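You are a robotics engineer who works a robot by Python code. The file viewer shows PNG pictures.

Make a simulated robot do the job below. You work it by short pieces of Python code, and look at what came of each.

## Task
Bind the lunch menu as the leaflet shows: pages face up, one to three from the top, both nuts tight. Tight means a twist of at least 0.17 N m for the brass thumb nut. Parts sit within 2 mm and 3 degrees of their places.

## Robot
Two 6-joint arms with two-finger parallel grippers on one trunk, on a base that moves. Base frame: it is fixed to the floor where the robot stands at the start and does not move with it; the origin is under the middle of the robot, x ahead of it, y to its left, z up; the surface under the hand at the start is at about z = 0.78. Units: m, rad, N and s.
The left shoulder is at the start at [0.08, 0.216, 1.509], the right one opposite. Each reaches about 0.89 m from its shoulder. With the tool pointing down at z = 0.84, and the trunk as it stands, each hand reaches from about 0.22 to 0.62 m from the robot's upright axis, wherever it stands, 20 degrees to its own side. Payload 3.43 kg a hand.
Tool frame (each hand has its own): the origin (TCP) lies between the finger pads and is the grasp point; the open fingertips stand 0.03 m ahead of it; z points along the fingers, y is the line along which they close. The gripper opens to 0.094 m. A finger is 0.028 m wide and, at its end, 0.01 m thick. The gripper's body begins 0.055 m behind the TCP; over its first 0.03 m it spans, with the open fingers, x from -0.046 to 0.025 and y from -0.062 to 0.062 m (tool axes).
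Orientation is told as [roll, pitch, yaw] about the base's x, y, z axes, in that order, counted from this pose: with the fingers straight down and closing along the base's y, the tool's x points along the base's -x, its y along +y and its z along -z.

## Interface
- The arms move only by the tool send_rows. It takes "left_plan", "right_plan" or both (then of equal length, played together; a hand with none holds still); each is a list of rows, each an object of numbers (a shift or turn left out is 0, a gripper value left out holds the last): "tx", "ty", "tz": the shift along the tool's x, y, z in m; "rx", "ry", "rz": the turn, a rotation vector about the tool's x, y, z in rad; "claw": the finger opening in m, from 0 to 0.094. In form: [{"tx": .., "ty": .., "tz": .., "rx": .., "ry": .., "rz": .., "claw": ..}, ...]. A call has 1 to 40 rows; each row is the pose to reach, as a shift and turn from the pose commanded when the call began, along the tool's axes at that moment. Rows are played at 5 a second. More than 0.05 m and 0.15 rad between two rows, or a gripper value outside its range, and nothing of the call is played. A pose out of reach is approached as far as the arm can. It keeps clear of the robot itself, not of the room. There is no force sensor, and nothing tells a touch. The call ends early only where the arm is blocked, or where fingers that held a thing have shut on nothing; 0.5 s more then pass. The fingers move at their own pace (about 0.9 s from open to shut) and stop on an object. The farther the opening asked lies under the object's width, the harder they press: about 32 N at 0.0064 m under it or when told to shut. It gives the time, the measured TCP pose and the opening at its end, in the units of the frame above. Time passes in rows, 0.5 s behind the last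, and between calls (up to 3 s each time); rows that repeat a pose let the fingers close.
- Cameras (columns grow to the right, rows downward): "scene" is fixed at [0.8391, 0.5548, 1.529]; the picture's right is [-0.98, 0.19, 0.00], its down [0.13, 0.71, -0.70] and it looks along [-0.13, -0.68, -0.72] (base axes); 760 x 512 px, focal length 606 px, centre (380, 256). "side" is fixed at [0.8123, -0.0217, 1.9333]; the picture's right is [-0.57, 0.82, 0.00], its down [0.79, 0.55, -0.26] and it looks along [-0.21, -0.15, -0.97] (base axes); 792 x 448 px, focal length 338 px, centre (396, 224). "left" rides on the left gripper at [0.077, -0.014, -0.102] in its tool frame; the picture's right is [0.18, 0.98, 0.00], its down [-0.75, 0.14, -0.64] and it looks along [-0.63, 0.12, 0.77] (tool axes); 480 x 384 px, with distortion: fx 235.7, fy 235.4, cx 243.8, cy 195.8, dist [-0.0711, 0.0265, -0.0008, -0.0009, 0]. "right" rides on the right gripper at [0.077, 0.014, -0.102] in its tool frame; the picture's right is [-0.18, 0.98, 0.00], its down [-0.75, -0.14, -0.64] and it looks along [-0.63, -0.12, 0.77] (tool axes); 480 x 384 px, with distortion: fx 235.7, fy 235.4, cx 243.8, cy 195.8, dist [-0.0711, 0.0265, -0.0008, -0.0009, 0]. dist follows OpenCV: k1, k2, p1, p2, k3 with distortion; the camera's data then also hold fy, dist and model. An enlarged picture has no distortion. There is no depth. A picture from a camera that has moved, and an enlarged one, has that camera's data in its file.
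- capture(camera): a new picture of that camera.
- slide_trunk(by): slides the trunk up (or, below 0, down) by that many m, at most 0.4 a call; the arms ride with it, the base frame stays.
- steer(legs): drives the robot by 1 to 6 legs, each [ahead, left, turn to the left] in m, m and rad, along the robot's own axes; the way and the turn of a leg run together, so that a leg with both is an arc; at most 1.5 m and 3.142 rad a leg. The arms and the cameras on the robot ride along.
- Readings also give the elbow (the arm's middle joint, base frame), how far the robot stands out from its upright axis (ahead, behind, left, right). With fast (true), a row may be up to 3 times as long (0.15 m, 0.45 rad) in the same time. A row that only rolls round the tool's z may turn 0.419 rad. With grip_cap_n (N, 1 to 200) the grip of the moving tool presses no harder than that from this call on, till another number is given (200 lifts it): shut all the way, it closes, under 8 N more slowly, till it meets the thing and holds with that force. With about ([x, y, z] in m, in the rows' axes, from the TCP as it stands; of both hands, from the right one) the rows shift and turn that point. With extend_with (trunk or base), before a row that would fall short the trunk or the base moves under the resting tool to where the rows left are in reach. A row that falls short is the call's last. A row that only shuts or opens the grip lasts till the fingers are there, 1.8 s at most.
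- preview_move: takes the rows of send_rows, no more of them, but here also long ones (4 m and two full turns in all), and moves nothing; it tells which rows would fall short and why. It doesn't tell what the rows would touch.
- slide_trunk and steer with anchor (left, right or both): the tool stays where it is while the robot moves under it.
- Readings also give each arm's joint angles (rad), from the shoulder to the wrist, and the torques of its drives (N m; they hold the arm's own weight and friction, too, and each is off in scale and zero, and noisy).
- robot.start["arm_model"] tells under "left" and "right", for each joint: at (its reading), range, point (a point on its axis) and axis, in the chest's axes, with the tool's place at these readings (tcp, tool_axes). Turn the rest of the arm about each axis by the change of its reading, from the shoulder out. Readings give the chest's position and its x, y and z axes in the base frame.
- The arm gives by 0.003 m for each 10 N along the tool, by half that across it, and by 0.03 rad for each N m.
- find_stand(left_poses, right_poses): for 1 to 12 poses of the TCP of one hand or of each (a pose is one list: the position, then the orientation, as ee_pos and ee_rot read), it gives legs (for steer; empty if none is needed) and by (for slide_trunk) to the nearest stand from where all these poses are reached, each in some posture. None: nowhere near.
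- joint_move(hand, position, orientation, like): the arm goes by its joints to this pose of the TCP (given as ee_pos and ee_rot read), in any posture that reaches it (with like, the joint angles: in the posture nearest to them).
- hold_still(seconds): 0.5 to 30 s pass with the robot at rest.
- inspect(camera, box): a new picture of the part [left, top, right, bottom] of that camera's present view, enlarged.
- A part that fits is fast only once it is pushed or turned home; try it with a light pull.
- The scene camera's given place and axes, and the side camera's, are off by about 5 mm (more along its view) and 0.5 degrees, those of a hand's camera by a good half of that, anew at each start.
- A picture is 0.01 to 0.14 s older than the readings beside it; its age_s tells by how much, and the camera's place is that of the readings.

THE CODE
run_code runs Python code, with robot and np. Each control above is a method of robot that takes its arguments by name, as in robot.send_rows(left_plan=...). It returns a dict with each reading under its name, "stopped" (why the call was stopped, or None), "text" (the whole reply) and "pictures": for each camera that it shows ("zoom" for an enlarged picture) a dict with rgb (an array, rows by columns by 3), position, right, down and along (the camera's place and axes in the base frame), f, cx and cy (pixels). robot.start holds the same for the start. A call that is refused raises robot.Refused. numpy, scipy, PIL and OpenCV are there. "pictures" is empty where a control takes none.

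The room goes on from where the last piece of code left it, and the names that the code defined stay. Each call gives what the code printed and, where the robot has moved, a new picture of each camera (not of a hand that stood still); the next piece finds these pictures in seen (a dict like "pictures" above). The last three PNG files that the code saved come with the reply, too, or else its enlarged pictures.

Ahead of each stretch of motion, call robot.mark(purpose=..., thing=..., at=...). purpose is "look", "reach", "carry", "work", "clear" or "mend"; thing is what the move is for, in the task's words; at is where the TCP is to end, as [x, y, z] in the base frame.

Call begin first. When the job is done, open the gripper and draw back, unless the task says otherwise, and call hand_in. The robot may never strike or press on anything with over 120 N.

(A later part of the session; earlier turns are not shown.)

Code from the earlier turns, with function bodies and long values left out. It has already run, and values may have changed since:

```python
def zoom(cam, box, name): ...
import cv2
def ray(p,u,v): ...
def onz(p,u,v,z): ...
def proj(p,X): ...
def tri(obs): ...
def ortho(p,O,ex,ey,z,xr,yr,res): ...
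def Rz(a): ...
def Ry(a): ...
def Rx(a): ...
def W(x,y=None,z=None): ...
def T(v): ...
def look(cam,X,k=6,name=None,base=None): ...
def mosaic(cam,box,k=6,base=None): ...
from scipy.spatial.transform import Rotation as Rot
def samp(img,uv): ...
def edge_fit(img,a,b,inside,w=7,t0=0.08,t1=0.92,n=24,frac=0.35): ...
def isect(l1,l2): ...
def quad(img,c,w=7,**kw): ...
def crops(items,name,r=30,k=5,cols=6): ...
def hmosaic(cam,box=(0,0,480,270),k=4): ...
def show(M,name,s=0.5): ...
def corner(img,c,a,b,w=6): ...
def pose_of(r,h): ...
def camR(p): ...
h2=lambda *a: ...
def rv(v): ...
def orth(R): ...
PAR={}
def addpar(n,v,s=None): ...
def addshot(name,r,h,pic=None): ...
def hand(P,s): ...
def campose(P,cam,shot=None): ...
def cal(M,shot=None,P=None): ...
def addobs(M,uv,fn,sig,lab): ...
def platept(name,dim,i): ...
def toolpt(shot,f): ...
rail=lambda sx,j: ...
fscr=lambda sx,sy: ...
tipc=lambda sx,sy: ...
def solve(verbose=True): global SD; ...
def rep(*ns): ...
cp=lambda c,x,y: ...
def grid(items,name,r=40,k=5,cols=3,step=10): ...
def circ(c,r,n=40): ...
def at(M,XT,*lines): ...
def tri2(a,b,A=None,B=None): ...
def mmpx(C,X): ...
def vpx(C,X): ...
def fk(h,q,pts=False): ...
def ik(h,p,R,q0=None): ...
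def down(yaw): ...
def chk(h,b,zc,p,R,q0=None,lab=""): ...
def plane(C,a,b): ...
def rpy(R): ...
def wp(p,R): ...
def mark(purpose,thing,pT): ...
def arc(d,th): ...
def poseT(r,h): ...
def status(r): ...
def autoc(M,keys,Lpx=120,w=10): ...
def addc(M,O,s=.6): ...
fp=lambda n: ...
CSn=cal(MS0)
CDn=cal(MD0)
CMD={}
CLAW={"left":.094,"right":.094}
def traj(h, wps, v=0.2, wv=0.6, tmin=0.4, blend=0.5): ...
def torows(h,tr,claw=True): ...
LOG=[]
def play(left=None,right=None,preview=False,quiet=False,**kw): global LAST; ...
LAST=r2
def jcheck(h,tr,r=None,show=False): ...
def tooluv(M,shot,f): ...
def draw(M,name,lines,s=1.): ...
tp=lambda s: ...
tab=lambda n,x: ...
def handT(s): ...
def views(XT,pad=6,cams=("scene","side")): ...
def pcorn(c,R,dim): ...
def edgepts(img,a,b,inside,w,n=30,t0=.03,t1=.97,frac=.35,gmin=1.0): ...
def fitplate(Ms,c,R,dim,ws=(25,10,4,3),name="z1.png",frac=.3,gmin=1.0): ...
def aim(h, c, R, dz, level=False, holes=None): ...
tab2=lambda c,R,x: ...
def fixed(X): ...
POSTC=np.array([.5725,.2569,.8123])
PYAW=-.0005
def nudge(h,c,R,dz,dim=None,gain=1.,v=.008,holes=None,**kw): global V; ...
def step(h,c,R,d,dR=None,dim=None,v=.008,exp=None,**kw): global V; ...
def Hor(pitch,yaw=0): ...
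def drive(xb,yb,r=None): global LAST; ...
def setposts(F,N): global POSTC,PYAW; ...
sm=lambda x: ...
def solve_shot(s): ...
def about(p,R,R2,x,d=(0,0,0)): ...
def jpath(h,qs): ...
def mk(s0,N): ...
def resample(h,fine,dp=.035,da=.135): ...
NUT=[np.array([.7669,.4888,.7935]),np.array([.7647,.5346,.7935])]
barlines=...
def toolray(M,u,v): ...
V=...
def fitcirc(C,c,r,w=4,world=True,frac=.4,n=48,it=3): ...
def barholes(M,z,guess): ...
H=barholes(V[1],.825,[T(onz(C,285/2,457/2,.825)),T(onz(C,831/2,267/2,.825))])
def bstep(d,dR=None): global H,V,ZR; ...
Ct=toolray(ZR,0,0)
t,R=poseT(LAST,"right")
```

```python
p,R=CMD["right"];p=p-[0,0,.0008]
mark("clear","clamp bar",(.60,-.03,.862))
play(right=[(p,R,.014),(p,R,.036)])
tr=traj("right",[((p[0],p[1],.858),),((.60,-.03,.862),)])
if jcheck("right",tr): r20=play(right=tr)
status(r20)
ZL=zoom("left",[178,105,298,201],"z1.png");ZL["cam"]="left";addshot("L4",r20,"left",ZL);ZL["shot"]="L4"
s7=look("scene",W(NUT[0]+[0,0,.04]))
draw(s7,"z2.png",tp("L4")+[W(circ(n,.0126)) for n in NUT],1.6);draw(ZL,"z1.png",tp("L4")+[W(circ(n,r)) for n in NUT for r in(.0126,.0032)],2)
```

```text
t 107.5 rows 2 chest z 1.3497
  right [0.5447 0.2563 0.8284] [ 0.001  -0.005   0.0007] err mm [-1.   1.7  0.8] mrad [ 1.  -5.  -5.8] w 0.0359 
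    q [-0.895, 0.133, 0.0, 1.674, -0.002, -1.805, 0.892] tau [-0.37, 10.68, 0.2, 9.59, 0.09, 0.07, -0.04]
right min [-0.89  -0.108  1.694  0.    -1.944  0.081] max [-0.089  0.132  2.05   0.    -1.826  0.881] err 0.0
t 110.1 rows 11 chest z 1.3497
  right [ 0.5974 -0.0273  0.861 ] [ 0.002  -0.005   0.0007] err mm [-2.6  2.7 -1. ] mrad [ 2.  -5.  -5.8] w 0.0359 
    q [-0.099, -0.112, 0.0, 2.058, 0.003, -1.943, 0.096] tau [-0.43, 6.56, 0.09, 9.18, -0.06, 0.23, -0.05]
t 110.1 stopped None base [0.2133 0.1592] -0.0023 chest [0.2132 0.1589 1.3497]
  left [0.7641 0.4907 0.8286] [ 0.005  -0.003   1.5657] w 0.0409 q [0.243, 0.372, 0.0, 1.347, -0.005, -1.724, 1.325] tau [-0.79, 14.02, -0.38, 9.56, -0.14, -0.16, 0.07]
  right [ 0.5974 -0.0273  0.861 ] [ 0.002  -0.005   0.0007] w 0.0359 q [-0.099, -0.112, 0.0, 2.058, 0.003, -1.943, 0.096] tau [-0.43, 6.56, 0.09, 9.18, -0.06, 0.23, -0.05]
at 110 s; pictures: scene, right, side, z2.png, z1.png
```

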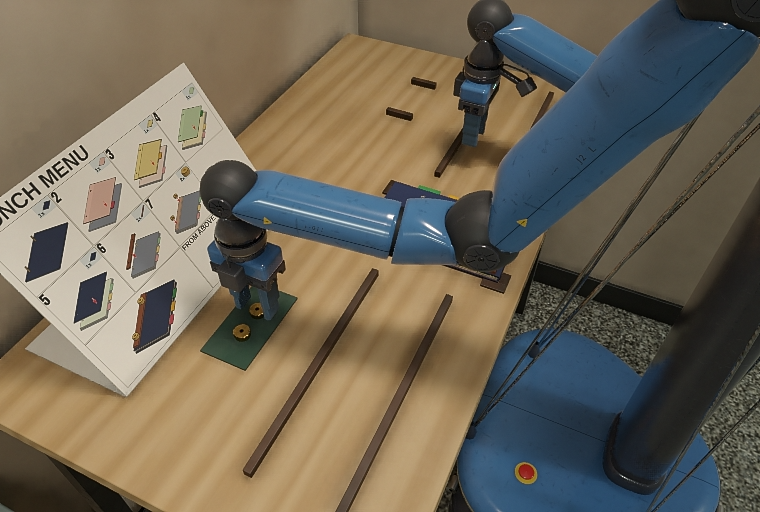

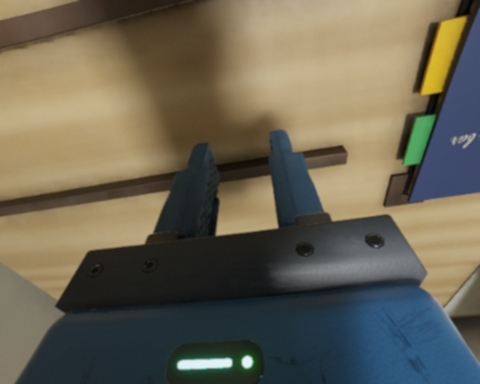

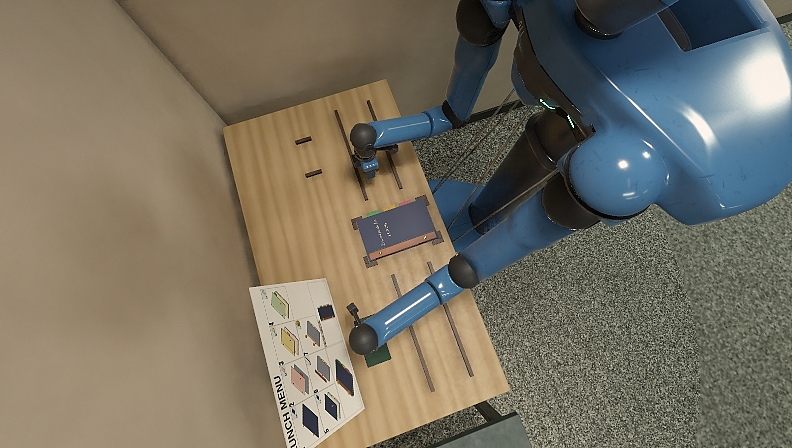

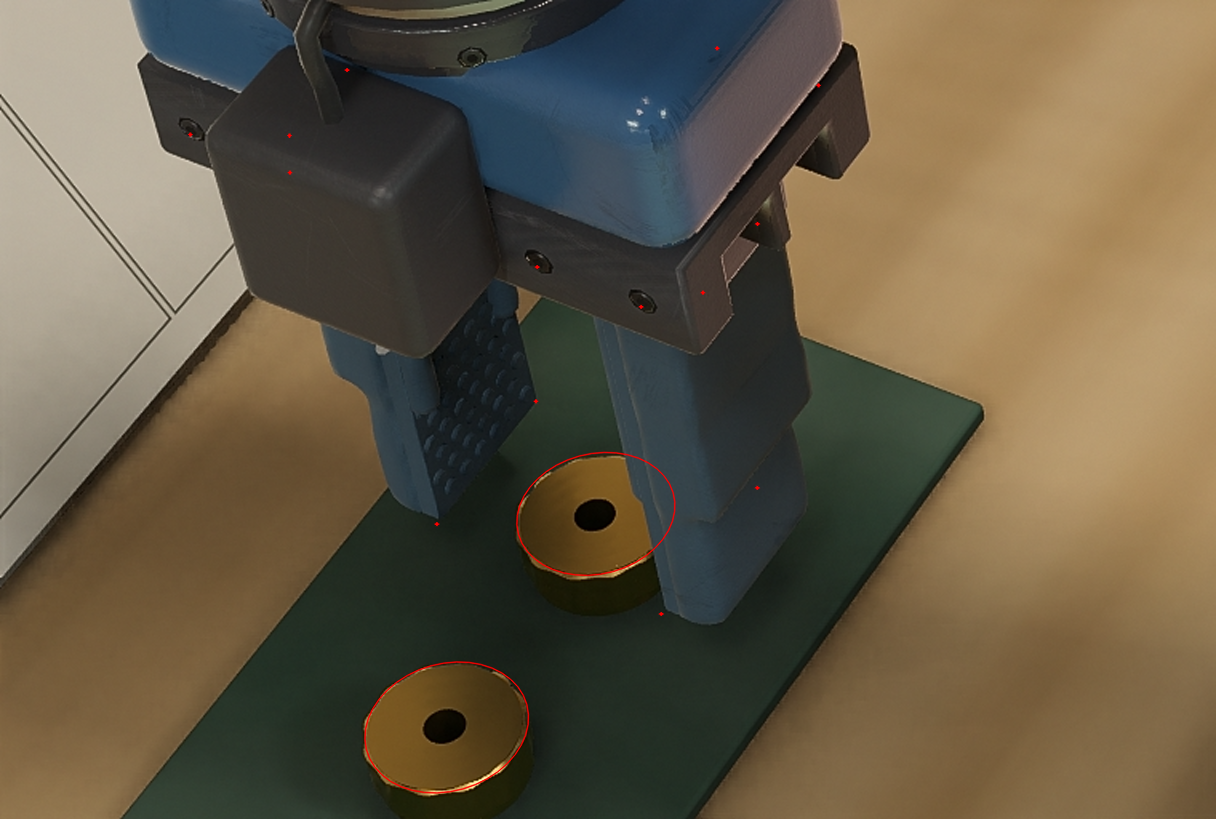

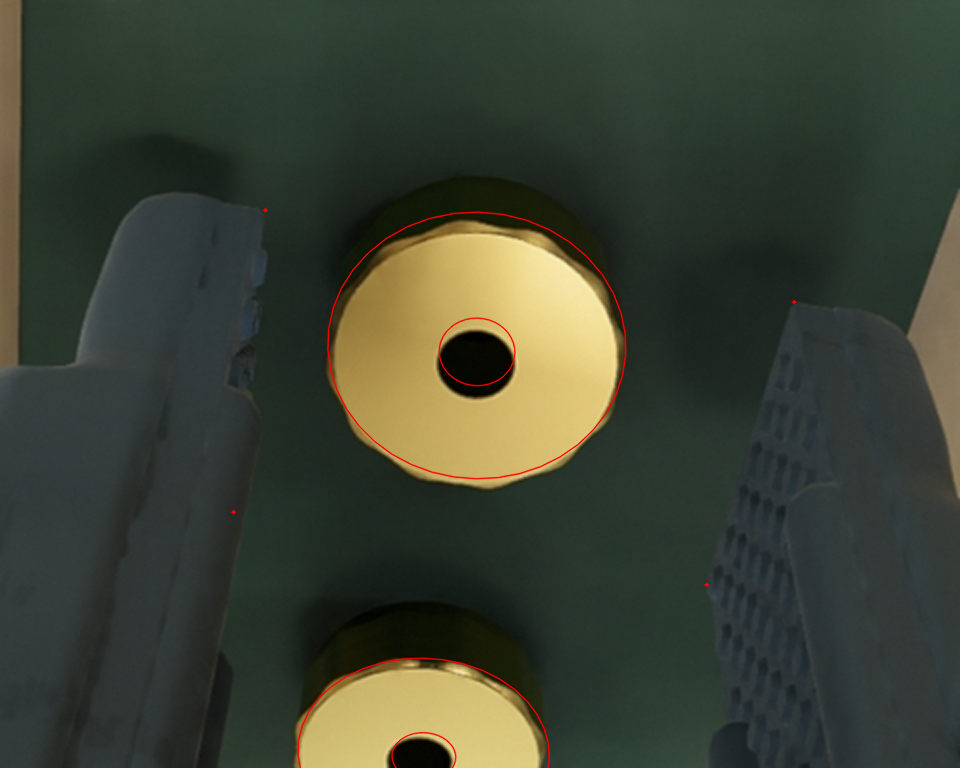

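```python
for i,(a,b) in enumerate([((463.3,1853.3),(931.5,1582.2)),(None,None)]):
    cs,_,_=fitcirc(CSn,NUT[i],.0032);cd,rr,_=fitcirc(CDn,NUT[i],.0032)
    NUT[i],e=tri2(proj(CSn,W(cs))[0],proj(CDn,W(cd))[0]);print(NUT[i],e,rr)
for uv,j in[((191,129),0),((538,262),2),((642,301),3)]: addobs(s7,np.array(uv)/1.6,toolpt("L4",rail(-1,j)),.8,"r")
addobs(ZL,(476/2,364/2),fixed(W(NUT[0])),1,"n")
solve_shot("L4");t,R=handT("L4");print(t,CMD["left"][0],"nut in tool",R.T@(NUT[0]-t),"scene says",T(onz(cal(s7),595/1.6,515/1.6,NUT[0][2])))
Ct=toolray(ZL,0,0);print([onz(Ct,238,182,z) for z in(.035,.036,.037)])
Vp=views(pcorn(POSTC,np.eye(3),[.26,.08]),6,cams=("side",))[0]
grid([at(Vp,PAR[n],circ(PAR[n],.002)) for n in("postF","postN")],"z1.png",r=15,k=12,cols=2)
for n in("postF","postN"): print(fitcirc(cal(Vp),PAR[n],.002,w=2,frac=.8))
```

```text
[0.7666 0.4893 0.7938] 0.18 0.003251827171692153
[0.7648 0.5348 0.7938] 0.19 0.0032487208988591088
fit [-0.0004 -0.0005  0.0006  0.0003  0.0011 -0.0003] res [ 0.5  0.3  0.3 -0.3  0.2  0.2  0.9 -0.4 -0.4 -0.5  0.6  0.2  0.7 -0.2]
[0.7645 0.4901 0.8297] [0.7669 0.4888 0.833 ] nut in tool [ 0.0009 -0.0023  0.0358] scene says [0.7667 0.4894 0.7938]
[array([ 0.0012, -0.0025,  0.035 ]), array([ 0.0007, -0.0025,  0.036 ]), array([ 0.0001, -0.0024,  0.037 ])]
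(array([0.6521, 0.2565, 0.8123]), np.float64(0.0020797714123401466), np.float64(0.07033363017729523))
(array([0.4923, 0.2564, 0.8123]), np.float64(0.002178091073686187), np.float64(0.07131406369150264))
at 110 s; pictures: z1.png
```

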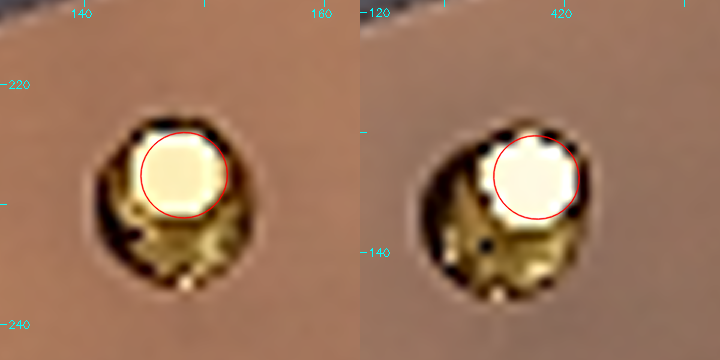

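```python
setposts(np.array([.6522,.2565,.8123]),np.array([.4922,.2564,.8123]))
p,R=CMD["left"];p=p+R@[.0008,-.0024,.0153]
mark("reach","brass thumb nut",p)
tr=traj("left",[(p+[0,0,.009],),(p,)],v=.03,blend=.3)
r=play(left=tr+[(p,R,.042),(p,R,.016)])
def nut_tool(z=.0205,name="z1.png"):
    Z=zoom("left",[178,115,298,211],name);Z["cam"]="left";Ct=toolray(Z,0,0)
    g=cv2.GaussianBlur(Z["rgb"].astype(float).sum(2),(0,0),6);u,v=proj(Ct,[0,0,z])[0].astype(int);sub=g[v-25:v+25,u-25:u+25];j,i=np.unravel_index(sub.argmin(),sub.shape)
    c,rr,e=fitcirc(Ct,onz(Ct,u-25+i,v-25+j,z),.00325,w=8,world=False);print("nut in tool",(c*1000).round(2),"r",round(rr*1000,3),round(e,2));return c,Z
nt,Z=nut_tool()
YF=2.57
if .022<r["left_gripper_width"]<.027:
    q=np.array([*PAR["postF"][:2],p[2]+(.8123+.005-.7818)-.001])+[.0018,-.0008,0]
    mark("carry","brass thumb nut",q-[0,0,.006])
    tr=traj("left",[(p+[0,0,.03],),((q[0],q[1],.862),down(YF)),(q,)],v=.16)
    if jcheck("left",tr):
        r21=play(left=tr)
        ML5=hmosaic("left",(60,0,420,240));addshot("L5",r21,"left",ML5);ML5["shot"]="L5"
        s8=look("scene",W(PAR["postF"]+[0,0,.035]))
        draw(s8,"z2.png",tp("L5")+[W(circ(PAR["postF"],.002))],1.6);draw(ML5,"z3.png",[W(circ(PAR["postF"],.002))]+barlines(POSTC-[0,0,.0092],Rz(PYAW)),.8)
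```

```text
posts [0.6522 0.2565 0.8123] [0.4922 0.2564 0.8123] [0.5722 0.2565 0.8123] 0.000624999918619742
t 112.8 rows 7 chest z 1.3497
  left [0.7673 0.49   0.8144] [ 0.005  -0.003   1.5657] err mm [-2.   2.  -3.3] mrad [ 3.   5.  -5.1] w 0.0227 
    q [0.239, 0.377, 0.0, 1.295, -0.005, -1.676, 1.328] tau [-0.29, 14.17, -0.34, 9.52, -0.09, -0.13, 0.03]
nut in tool [ 0.01 -0.12 20.5 ] r 3.247 0.01
left min [-0.315  0.083  1.308 -0.    -1.914  1.336] max [ 0.237  0.383  1.819  0.    -1.691  2.888] err 0.0
t 116.0 rows 13 chest z 1.3497
  left [0.6498 0.2572 0.8508] [-0.003  -0.007   2.5637] err mm [-4.2  1.5 -1.4] mrad [ 6.3  4.2 -6.3] w 0.0227 
    q [-0.319, 0.073, 0.0, 1.82, -0.005, -1.899, 2.885] tau [0.08, 8.39, -0.33, 10.52, -0.13, -0.06, 0.13]
at 116 s; pictures: scene, left, side, z1.png, z2.png, z3.png
```

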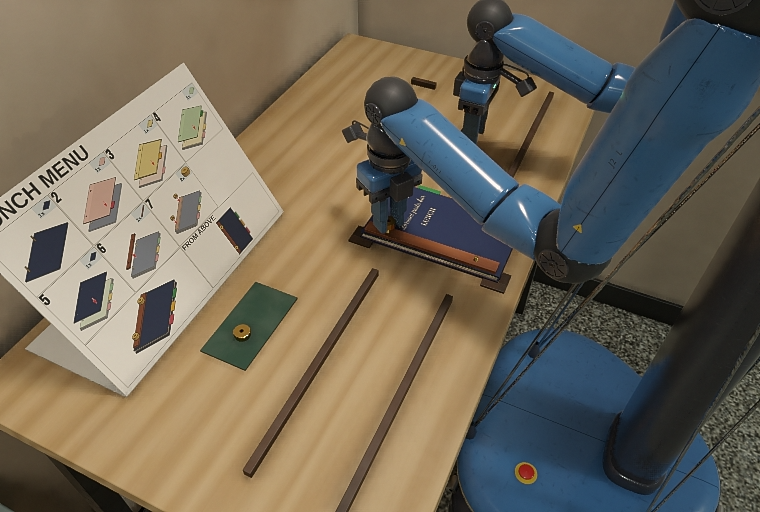

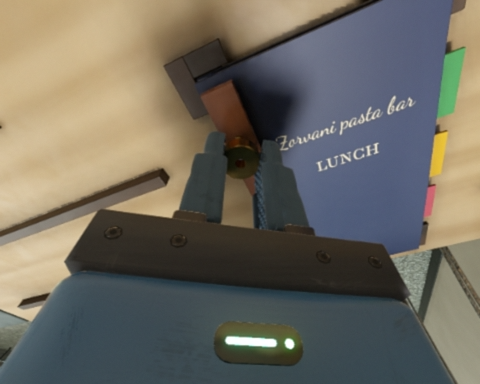

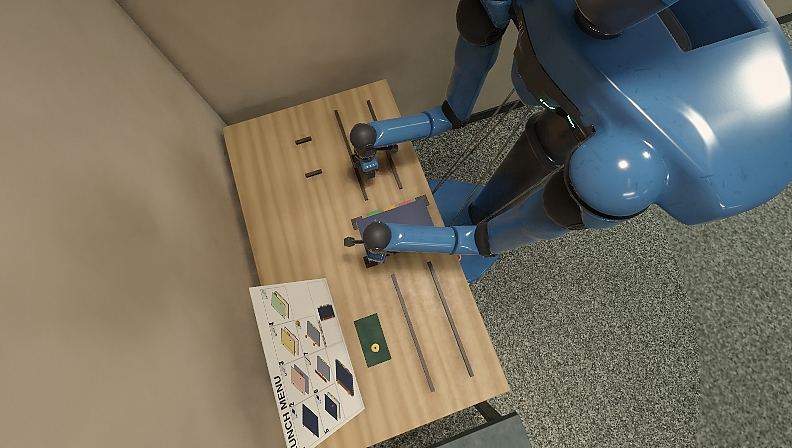

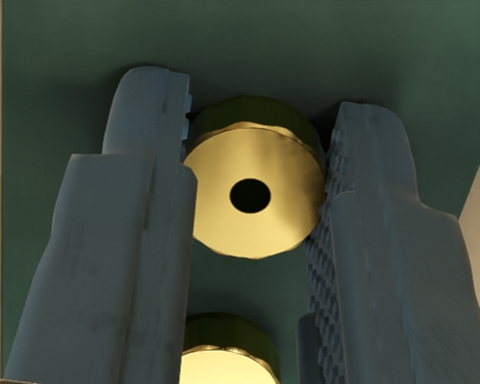

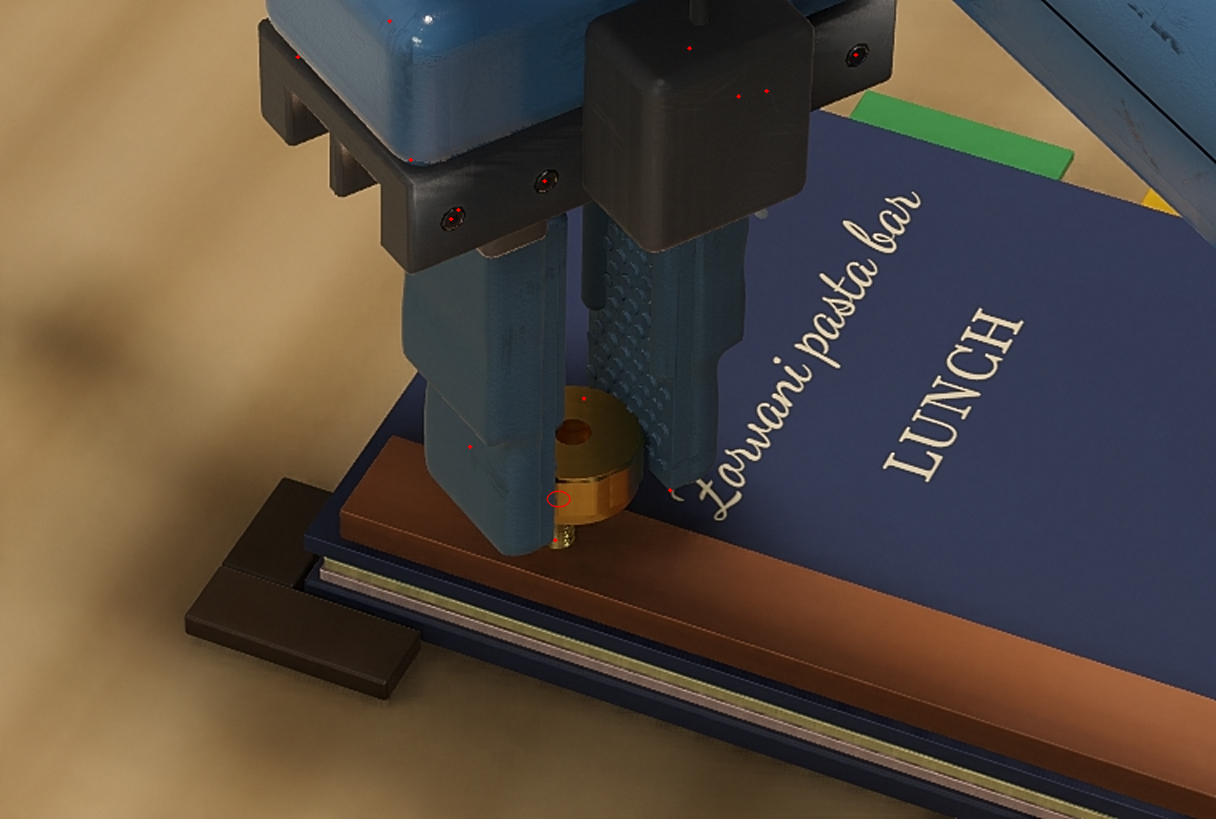

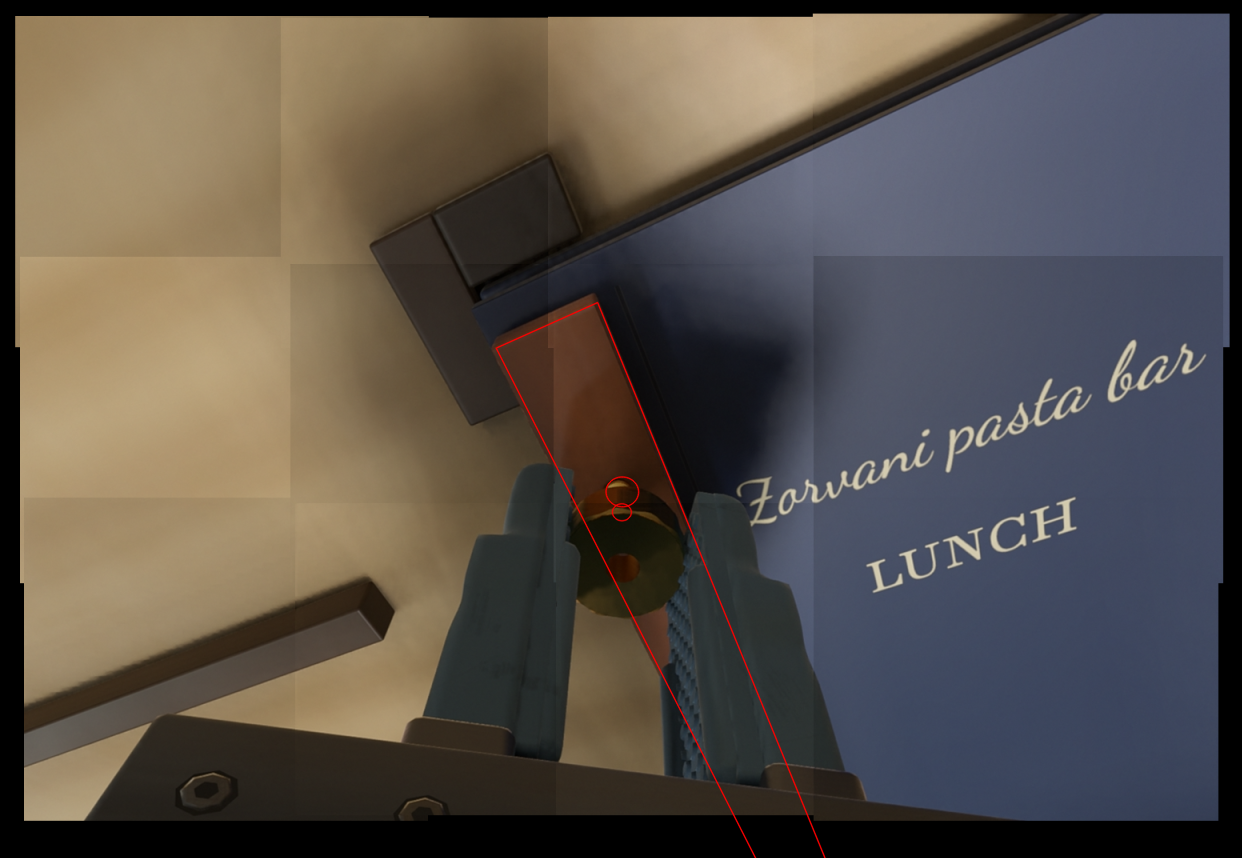

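```python
ZC=.7961
def patch(C,x,y,z,r,res=.0002):
    g=np.arange(-r,r+1e-9,res);X,Y=np.meshgrid(x+g,y+g,indexing="ij");uv=proj(C,W(np.stack([X,Y,0*X+z],-1).reshape(-1,3))).reshape(*X.shape,2)
    im=samp(C["rgb"],uv)[...,:2].sum(-1).astype(np.float32);return cv2.GaussianBlur(im,(0,0),1.5)-cv2.GaussianBlur(im,(0,0),12)
CVp=cal(Vp)
TXT=[T(onz(CVp,u/2,v/2,ZC)) for u,v in[(322,345),(305,280),(285,205),(265,145),(243,80),(395,230),(375,170),(358,115)]]
def textobs(M):
    C=cal(M);n=0
    for X in TXT:
        a=patch(CVp,X[0],X[1],ZC,.008);b=patch(C,X[0],X[1],ZC,.012);m=cv2.matchTemplate(b,a,cv2.TM_CCOEFF_NORMED);i,j=np.unravel_index(m.argmax(),m.shape)
        if m.max()<.8 or min(i,j)<1 or max(i,j)>len(m)-2: continue
        sp=lambda v:.5*(v[0]-v[2])/(v[0]-2*v[1]+v[2]);d=(np.array([i+sp(m[i-1:i+2,j]),j+sp(m[i,j-1:j+2])])-(len(m)-1)/2)*.0002
        addobs(M,proj(C,W(X+[*d,0]))[0],fixed(W(X)),1.2,"t");n+=1
    print("text points",n)
def track(ref,uv,new,guess,r=11,sr=14):
    g=lambda p,c,k:samp(p["rgb"],np.array(c)+np.stack(np.meshgrid(np.arange(-k,k+.1,.5),np.arange(-k,k+.1,.5)),-1)).astype(np.float32)
    m=cv2.matchTemplate(g(new,guess,r+sr),g(ref,uv,r),cv2.TM_CCOEFF_NORMED);i,j=np.unravel_index(m[1:-1,1:-1].argmax(),(len(m)-2,)*2);i+=1;j+=1
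    sp=lambda v:.5*(v[0]-v[2])/(v[0]-2*v[1]+v[2]);return np.array(guess)+(np.array([j+sp(m[i,j-1:j+2]),i+sp(m[i-1:i+2,j])])-(len(m)-1)/2)*.5,m.max()
def nutrep(s,post):
    t,R=handT(s);b=t+R@(nt+[0,0,.012]);print("nut bottom - post tip mm",((b-PAR[post])*1000).round(2),"tilt mrad",(R[:2,2]*1000).round(1));return b-PAR[post]
nt,Z=nut_tool()
REF=(s8,[(np.array(uv)/1.6,f) for uv,f in[((453,218.5),rail(-1,0)),((546.5,181),rail(-1,1)),((857,54.5),rail(-1,3)),((573.5,432),lambda P,w:nt)]])
for uv,f in REF[1]: addobs(s8,uv,toolpt("L5",f),.6,"r")
textobs(ML5);solve_shot("L5");e=nutrep("L5","postF")
crops([(s8["rgb"],uv) for uv,f in REF[1]],"z2.png",r=18,k=8,cols=4)
```

```text
nut in tool [ 4.05 -3.82 20.5 ] r 5.225 0.09
text points 8
fit [-0.0019 -0.0014 -0.0028  0.0136  0.0071  0.0002] res [  4.8   2.6   4.4   2.1   3.7   2.2 -24.6  -2.4  -4.7  -0.7  -3.2  -1.1  -1.6  -1.1   0.   -1.7   2.1  -2.   -2.7  -0.5  -1.8  -0.6  -0.6  -0.6  -2.1  -1.5
  -3.1   8.7   4.6   0.1]
nut bottom - post tip mm [ 1.99 -0.5   3.48] tilt mrad [-18.1  12.8]
at 116 s; pictures: z1.png, z2.png
```

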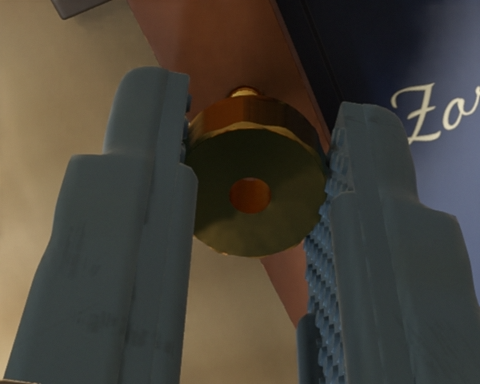

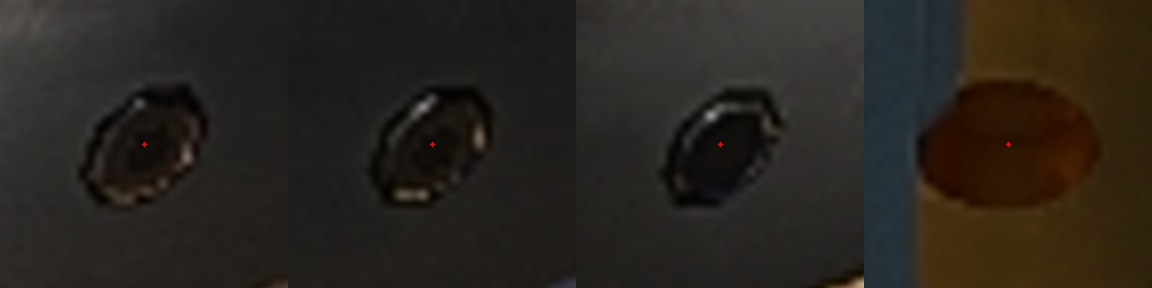

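```python
def nut_tool(z=.0205,name="z1.png",g=(0,0)):
    Z=zoom("left",[178,115,298,211],name);Z["cam"]="left";Ct=toolray(Z,0,0)
    c,rr,e=fitcirc(Ct,[*g,z],.00325,w=8,world=False);print("nut in tool",(c*1000).round(2),"r",round(rr*1000,3),round(e,2));return c,Z
nt,Z=nut_tool()
solve_shot("L5");e=nutrep("L5","postF")
```

```text
nut in tool [ 0.08 -0.13 20.5 ] r 3.338 0.02
fit [-0.0006 -0.001  -0.0011  0.0021  0.0009  0.0005] res [ 0.4  0.9  0.3  0.4  0.2  0.7 -1.6 -2.6 -0.6  0.1 -0.1 -0.2  0.1 -0.   0.3 -0.3  0.5 -0.2 -0.1 -0.  -0.1 -0.   0.1  0.  -0.7 -1.1 -1.3  1.3  0.6  0.3]
nut bottom - post tip mm [-2.12 -0.56  5.25] tilt mrad [-6.3  7.1]
at 116 s; pictures: z1.png
```

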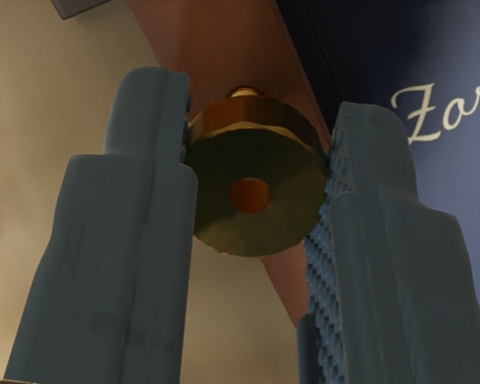

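```python
NS=[100]
def nutmeas(post,r=None,box=(260,60,420,184),ref=None):
    global SM,HM
    r=r or LAST;NS[0]+=1;s=f"L{NS[0]}";ref=ref or REF
    HM=hmosaic("left",box);addshot(s,r,"left",HM);HM["shot"]=s;textobs(HM)
    SM=look("scene",W(PAR[post]+[0,0,.035]),6,"z1.png")
    for uv,f in ref[1]:
        q,sc=track(ref[0],uv,SM,tooluv(SM,s,f))
        if sc>.75: addobs(SM,q,toolpt(s,f),.6,"r")
        else: print("lost",sc)
    solve_shot(s);return nutrep(s,post)
def nstep(d,post,dR=None,v=.01,**kw):
    p,R=CMD["left"]
    play(left=traj("left",[(p+np.array(d)/1000,None if dR is None else rv(np.array(dR)/1000)@R)],v=v,blend=.25));CMD["left"]=(CMD["left"][0],R)
    return nutmeas(post,**kw)
nt,Z=nut_tool(.0208,"z2.png")
e=nstep([2.,.6,-4.],"postF",dR=[-4,-4,0])
```

```text
nut in tool [-0.11 -0.09 20.8 ] r 3.347 0.02
t 117.1 rows 4 chest z 1.3497
  left [0.6525 0.2572 0.8468] [-0.001   0.      2.5637] err mm [-3.5  0.9 -1.4] mrad [ 4.9  3.4 -6.3] w 0.0227 
    q [-0.312, 0.072, 0.0, 1.81, 0.0, -1.881, 2.88] tau [-0.46, 8.34, -0.45, 9.74, -0.04, -0.11, 0.09]
text points 8
lost 0.6774636
fit [-0.0005 -0.0004  0.0001  0.0017  0.0006  0.0004] res [-0.2 -0.1 -0.2 -0.2 -0.1 -0.2 -0.1 -0.  -0.  -0.  -0.  -0.1 -0.1  0.  -0.1  0.   0.5  0.2  0.3  1.1 -1.5 -0.9 -0.5 -0.4  0.1  1.1  0.4  0.2]
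nut bottom - post tip mm [-0.25  0.43  1.31] tilt mrad [-1.9  0.6]
at 117 s; pictures: scene, left, side, z2.png, z1.png
```

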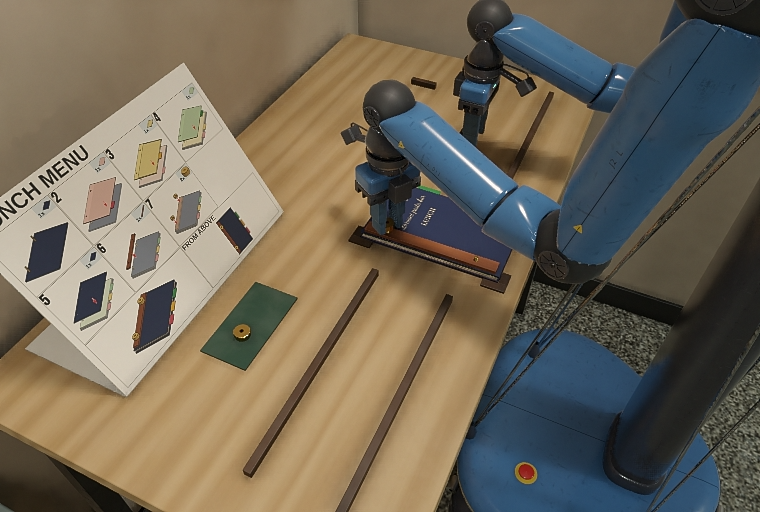

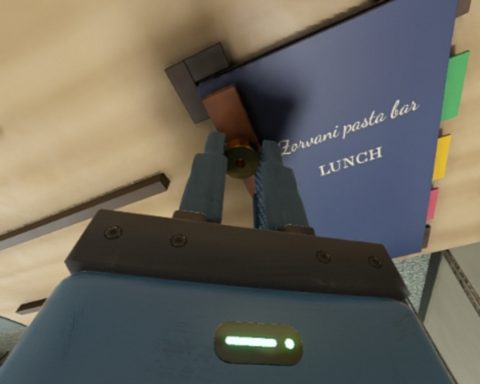

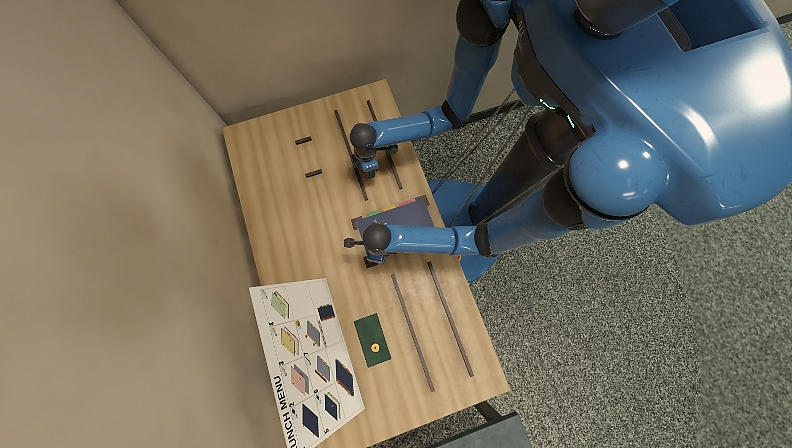

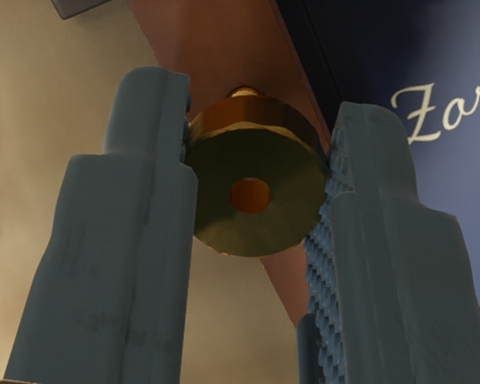

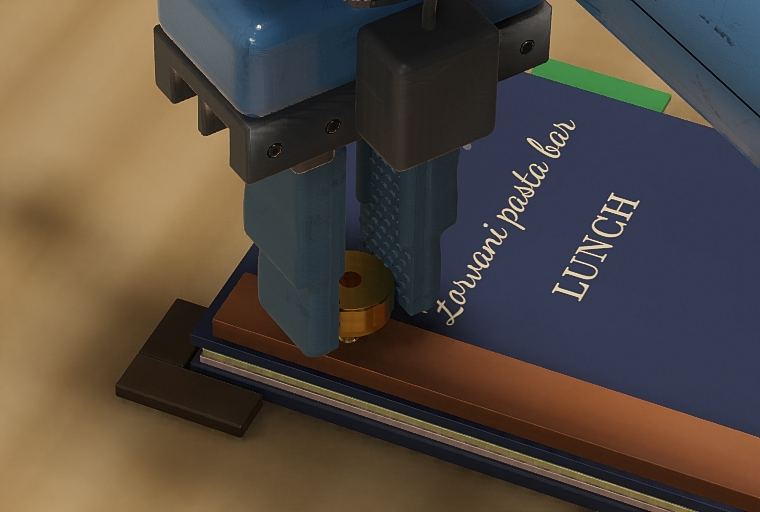

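```python
e=nstep([.2,-.35,-4.],"postF")
nt2,Z=nut_tool(.0208,"z2.png")
```

```text
t 118.1 rows 4 chest z 1.3498
  left [0.6537 0.2575 0.8423] [0.001  0.     2.5637] err mm [-2.5  1.5 -1.9] mrad [-0.8  0.5 -6.3] w 0.0227 
    q [-0.312, 0.073, 0.0, 1.792, 0.002, -1.868, 2.88] tau [0.58, 8.08, -0.55, 8.67, -0.32, 0.13, 0.05]
text points 8
lost 0.62368935
fit [-0.0012 -0.0007 -0.0004  0.0015  0.0001  0.0006] res [-0.5 -0.1 -0.2 -0.3 -0.2  0.1 -0.1  0.   0.4 -0.2 -0.1 -0.1 -0.1 -0.2  0.1 -0.1  0.3  0.6  0.2  0.7 -1.5 -1.1 -1.3 -0.7 -0.4  0.9  0.1  0.4]
nut bottom - post tip mm [ 0.81 -0.17 -3.09] tilt mrad [-2.3  0.5]
nut in tool [-0.11 -0.1  20.8 ] r 3.333 0.01
at 118 s; pictures: scene, left, side, z1.png, z2.png
```

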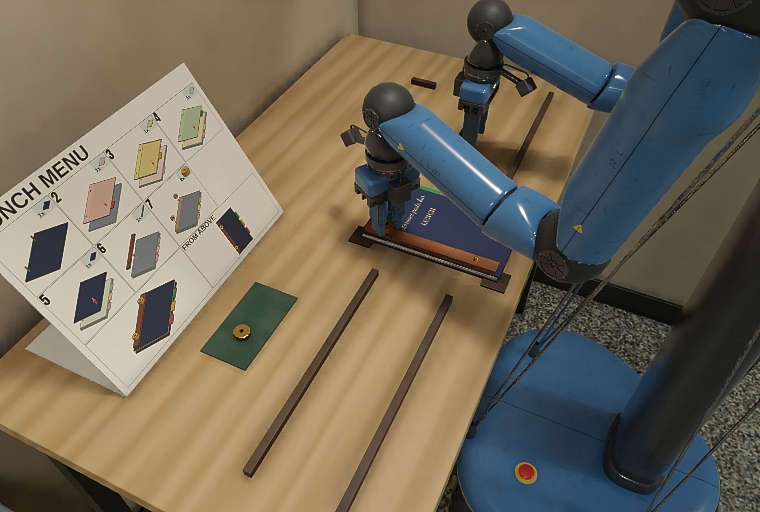

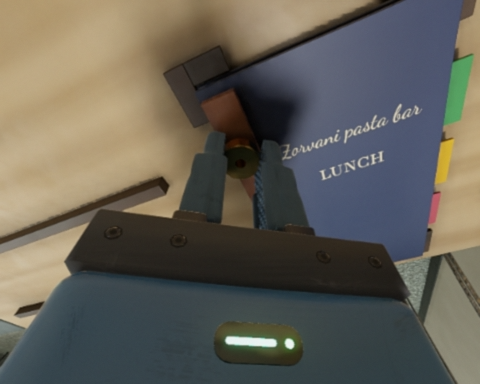

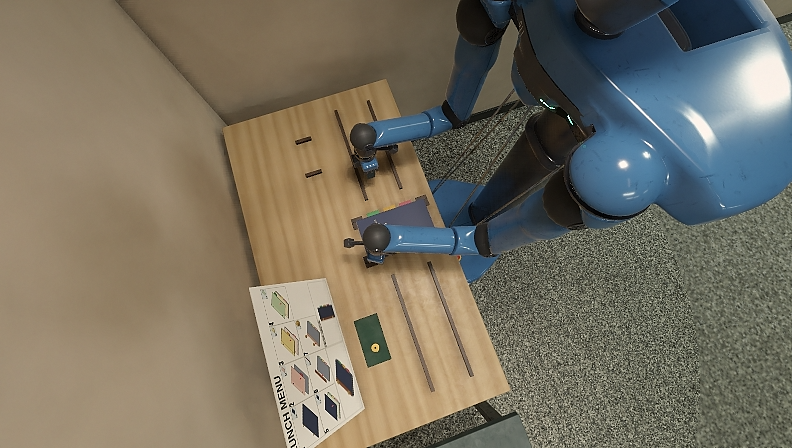

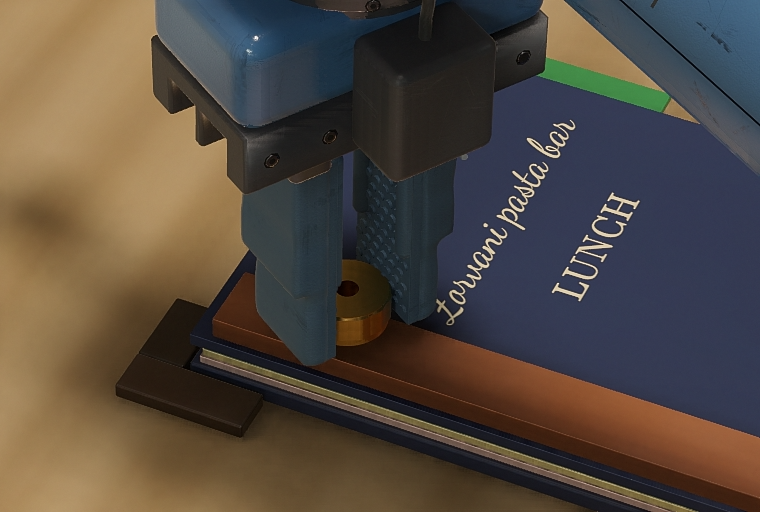

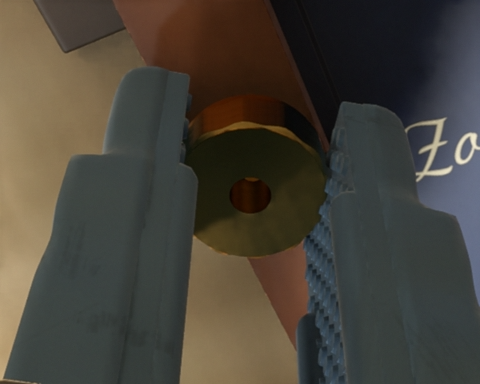

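```python
e=nstep([-.5,.1,-1.8],"postF")
nt2,Z=nut_tool(.0208,"z2.png")
```

```text
t 119.2 rows 3 chest z 1.3497
  left [0.6522 0.2581 0.8395] [ 0.001  -0.002   2.5637] err mm [-3.5  2.1 -2.9] mrad [ 0.2  2.2 -6.3] w 0.0227 
    q [-0.311, 0.068, 0.0, 1.792, 0.0, -1.861, 2.878] tau [0.26, 9.54, -0.8, 9.95, -0.08, -0.24, 0.05]
text points 8
lost 0.74190944
fit [-0.0011 -0.0009 -0.0001 -0.0002  0.002  -0.0004] res [-0.4 -0.4  0.  -0.2  0.2  0.1  0.6 -0.   0.9  0.2 -0.2  0.1 -0.   0.2  0.1  0.4  0.4  0.6  0.3  0.2 -0.3 -2.  -1.2 -1.  -0.1 -0.1  1.3 -0.2]
nut bottom - post tip mm [-0.34  0.   -6.31] tilt mrad [-3.8 -1.5]
nut in tool [-0.1  -0.08 20.8 ] r 3.325 0.02
at 119 s; pictures: scene, side, z1.png, z2.png
```

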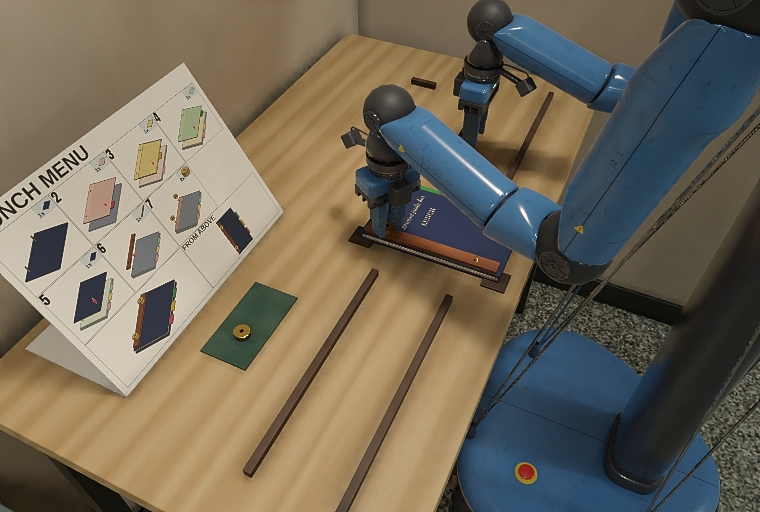

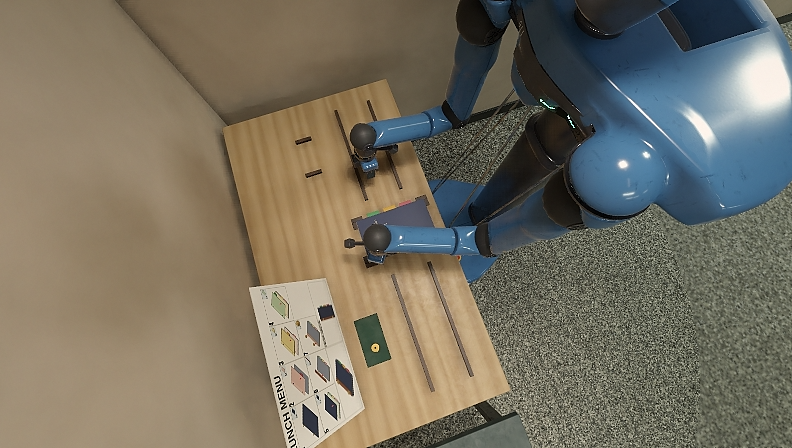

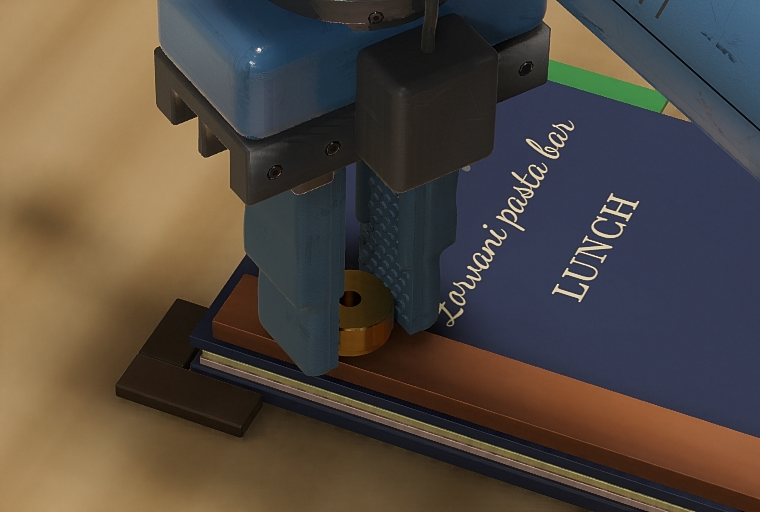

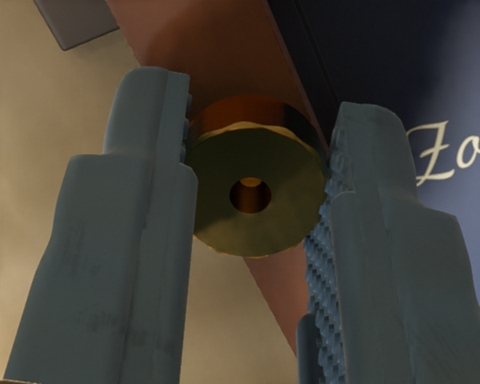

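```python
e=nstep([.1,0,-2.4],"postF")
nt2,Z=nut_tool(.0208,"z2.png")
```

```text
t 119.8 rows 3 chest z 1.3482
  left [0.6529 0.258  0.8395] [0.001  0.     2.5637] err mm [-2.9  2.  -0.5] mrad [-0.8  0.5 -6.3] w 0.0227 
    q [-0.311, 0.072, 0.0, 1.785, 0.002, -1.859, 2.876] tau [-0.38, 8.71, -0.76, 8.7, 0.0, 0.14, 0.05]
text points 8
lost 0.39344016
fit [-0.0014 -0.0006 -0.0008 -0.0006  0.0041 -0.001 ] res [ 0.6  0.2  0.6  0.4  0.6  0.3  0.6  0.2  0.5  0.   0.4  0.2  0.4  0.2  0.2  0.1  0.9  0.6  0.6 -0.2  0.5 -3.  -1.6 -0.7 -0.9 -0.4  2.6 -0.6]
nut bottom - post tip mm [ 0.07  0.08 -6.51] tilt mrad [-4.4 -3.7]
nut in tool [-0.1  -0.09 20.8 ] r 3.324 0.02
at 120 s; pictures: scene, side, z1.png, z2.png
```

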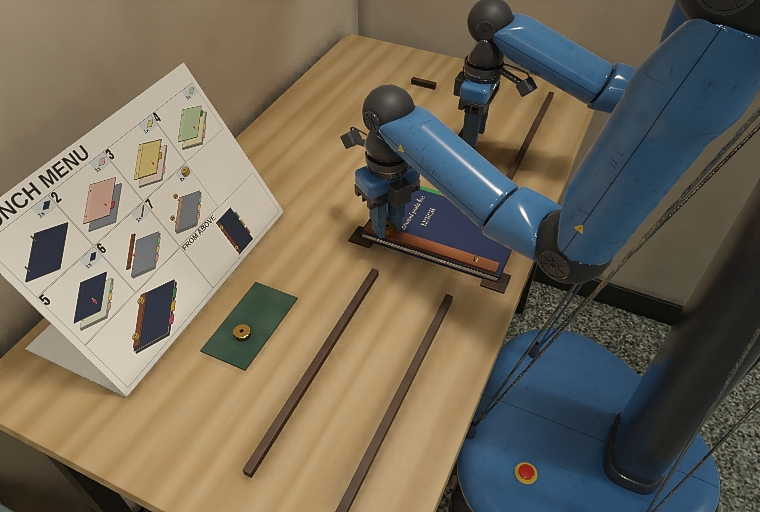

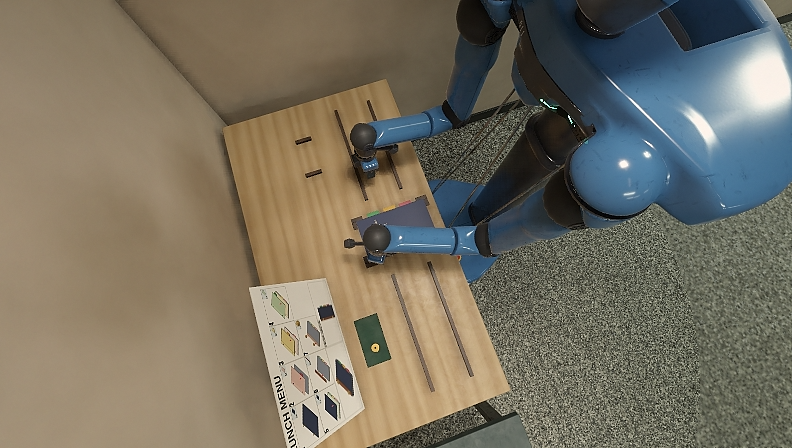

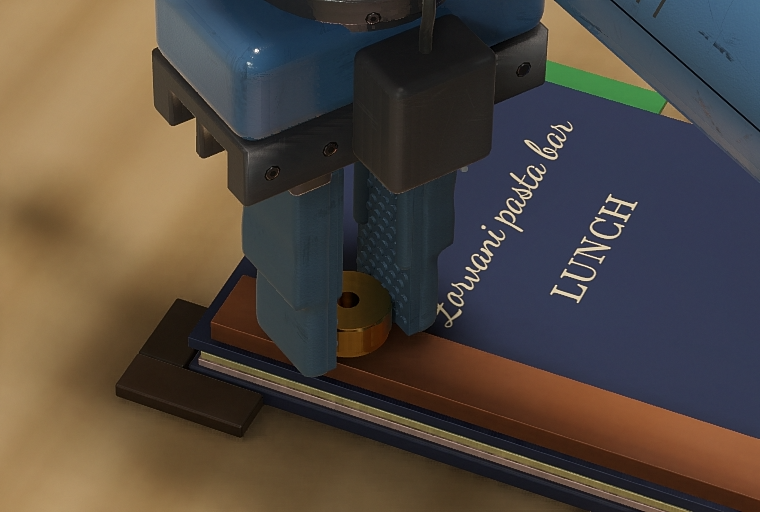

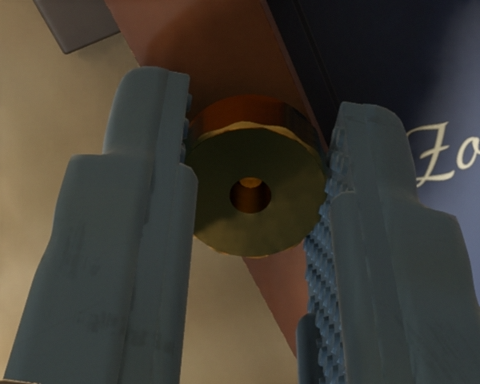

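```python
def spin(ang,rate=.36,claw=None,dz=0,**kw):
    # clockwise seen from above for ang > 0
    p,R=CMD["left"];n=int(np.ceil(abs(ang)/rate))+1;w=np.ones(n);w[0]=w[-1]=.5;s=np.cumsum(w)/w.sum()
    rows=[dict(rz=float(ang*x),**({"tz":float(dz*x)} if dz else {})) for x in s]
    if claw is not None: rows[0]["claw"]=claw;CLAW["left"]=claw
    global LAST
    r=robot.send_rows(left_plan=rows,**kw);LAST=r;CMD["left"]=(p+R[:,2]*dz,R@Rz(ang));t,Rm=poseT(r,"left")
    if r["stopped"] or "short" in r["text"]: print("!!",r["text"])
    print("t",r["time_s"],t,"err mm",((t-CMD["left"][0])*1000).round(1),"mrad",(Rot.from_matrix(Rm@CMD["left"][1].T).as_rotvec()*1000).round(1),"w",r["left_gripper_width"],"\n   q",r["left_joint angles"],"tau",r["left_joint torques"])
    return r
print("free j7 torque",np.mean([l[0]["left_joint torques"][6] for l in LOG]),np.std([l[0]["left_joint torques"][6] for l in LOG]))
mark("work","brass thumb nut",CMD["left"][0])
r=spin(2.9,claw=0.,grip_cap_n=14)
SM=look("scene",W(PAR["postF"]+[0,0,.035]),6,"z1.png");nt2,Z=nut_tool(.0208,"z2.png")
```

```text
free j7 torque 0.0950909090909091 0.04997718487734641
t 122.2 [0.6523 0.2578 0.8392] err mm [-3.5  1.8 -0.8] mrad [ 0.3 -2.2 -1.3] w 0.0232 
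   q [-0.312, 0.07, 0.0, 1.789, 0.0, -1.855, -0.019] tau [-1.03, 7.98, -0.77, 10.31, -0.23, 0.05, 0.04]
nut in tool [-0.11 -0.08 20.8 ] r 3.284 0.01
at 122 s; pictures: scene, left, side, z1.png, z2.png
```

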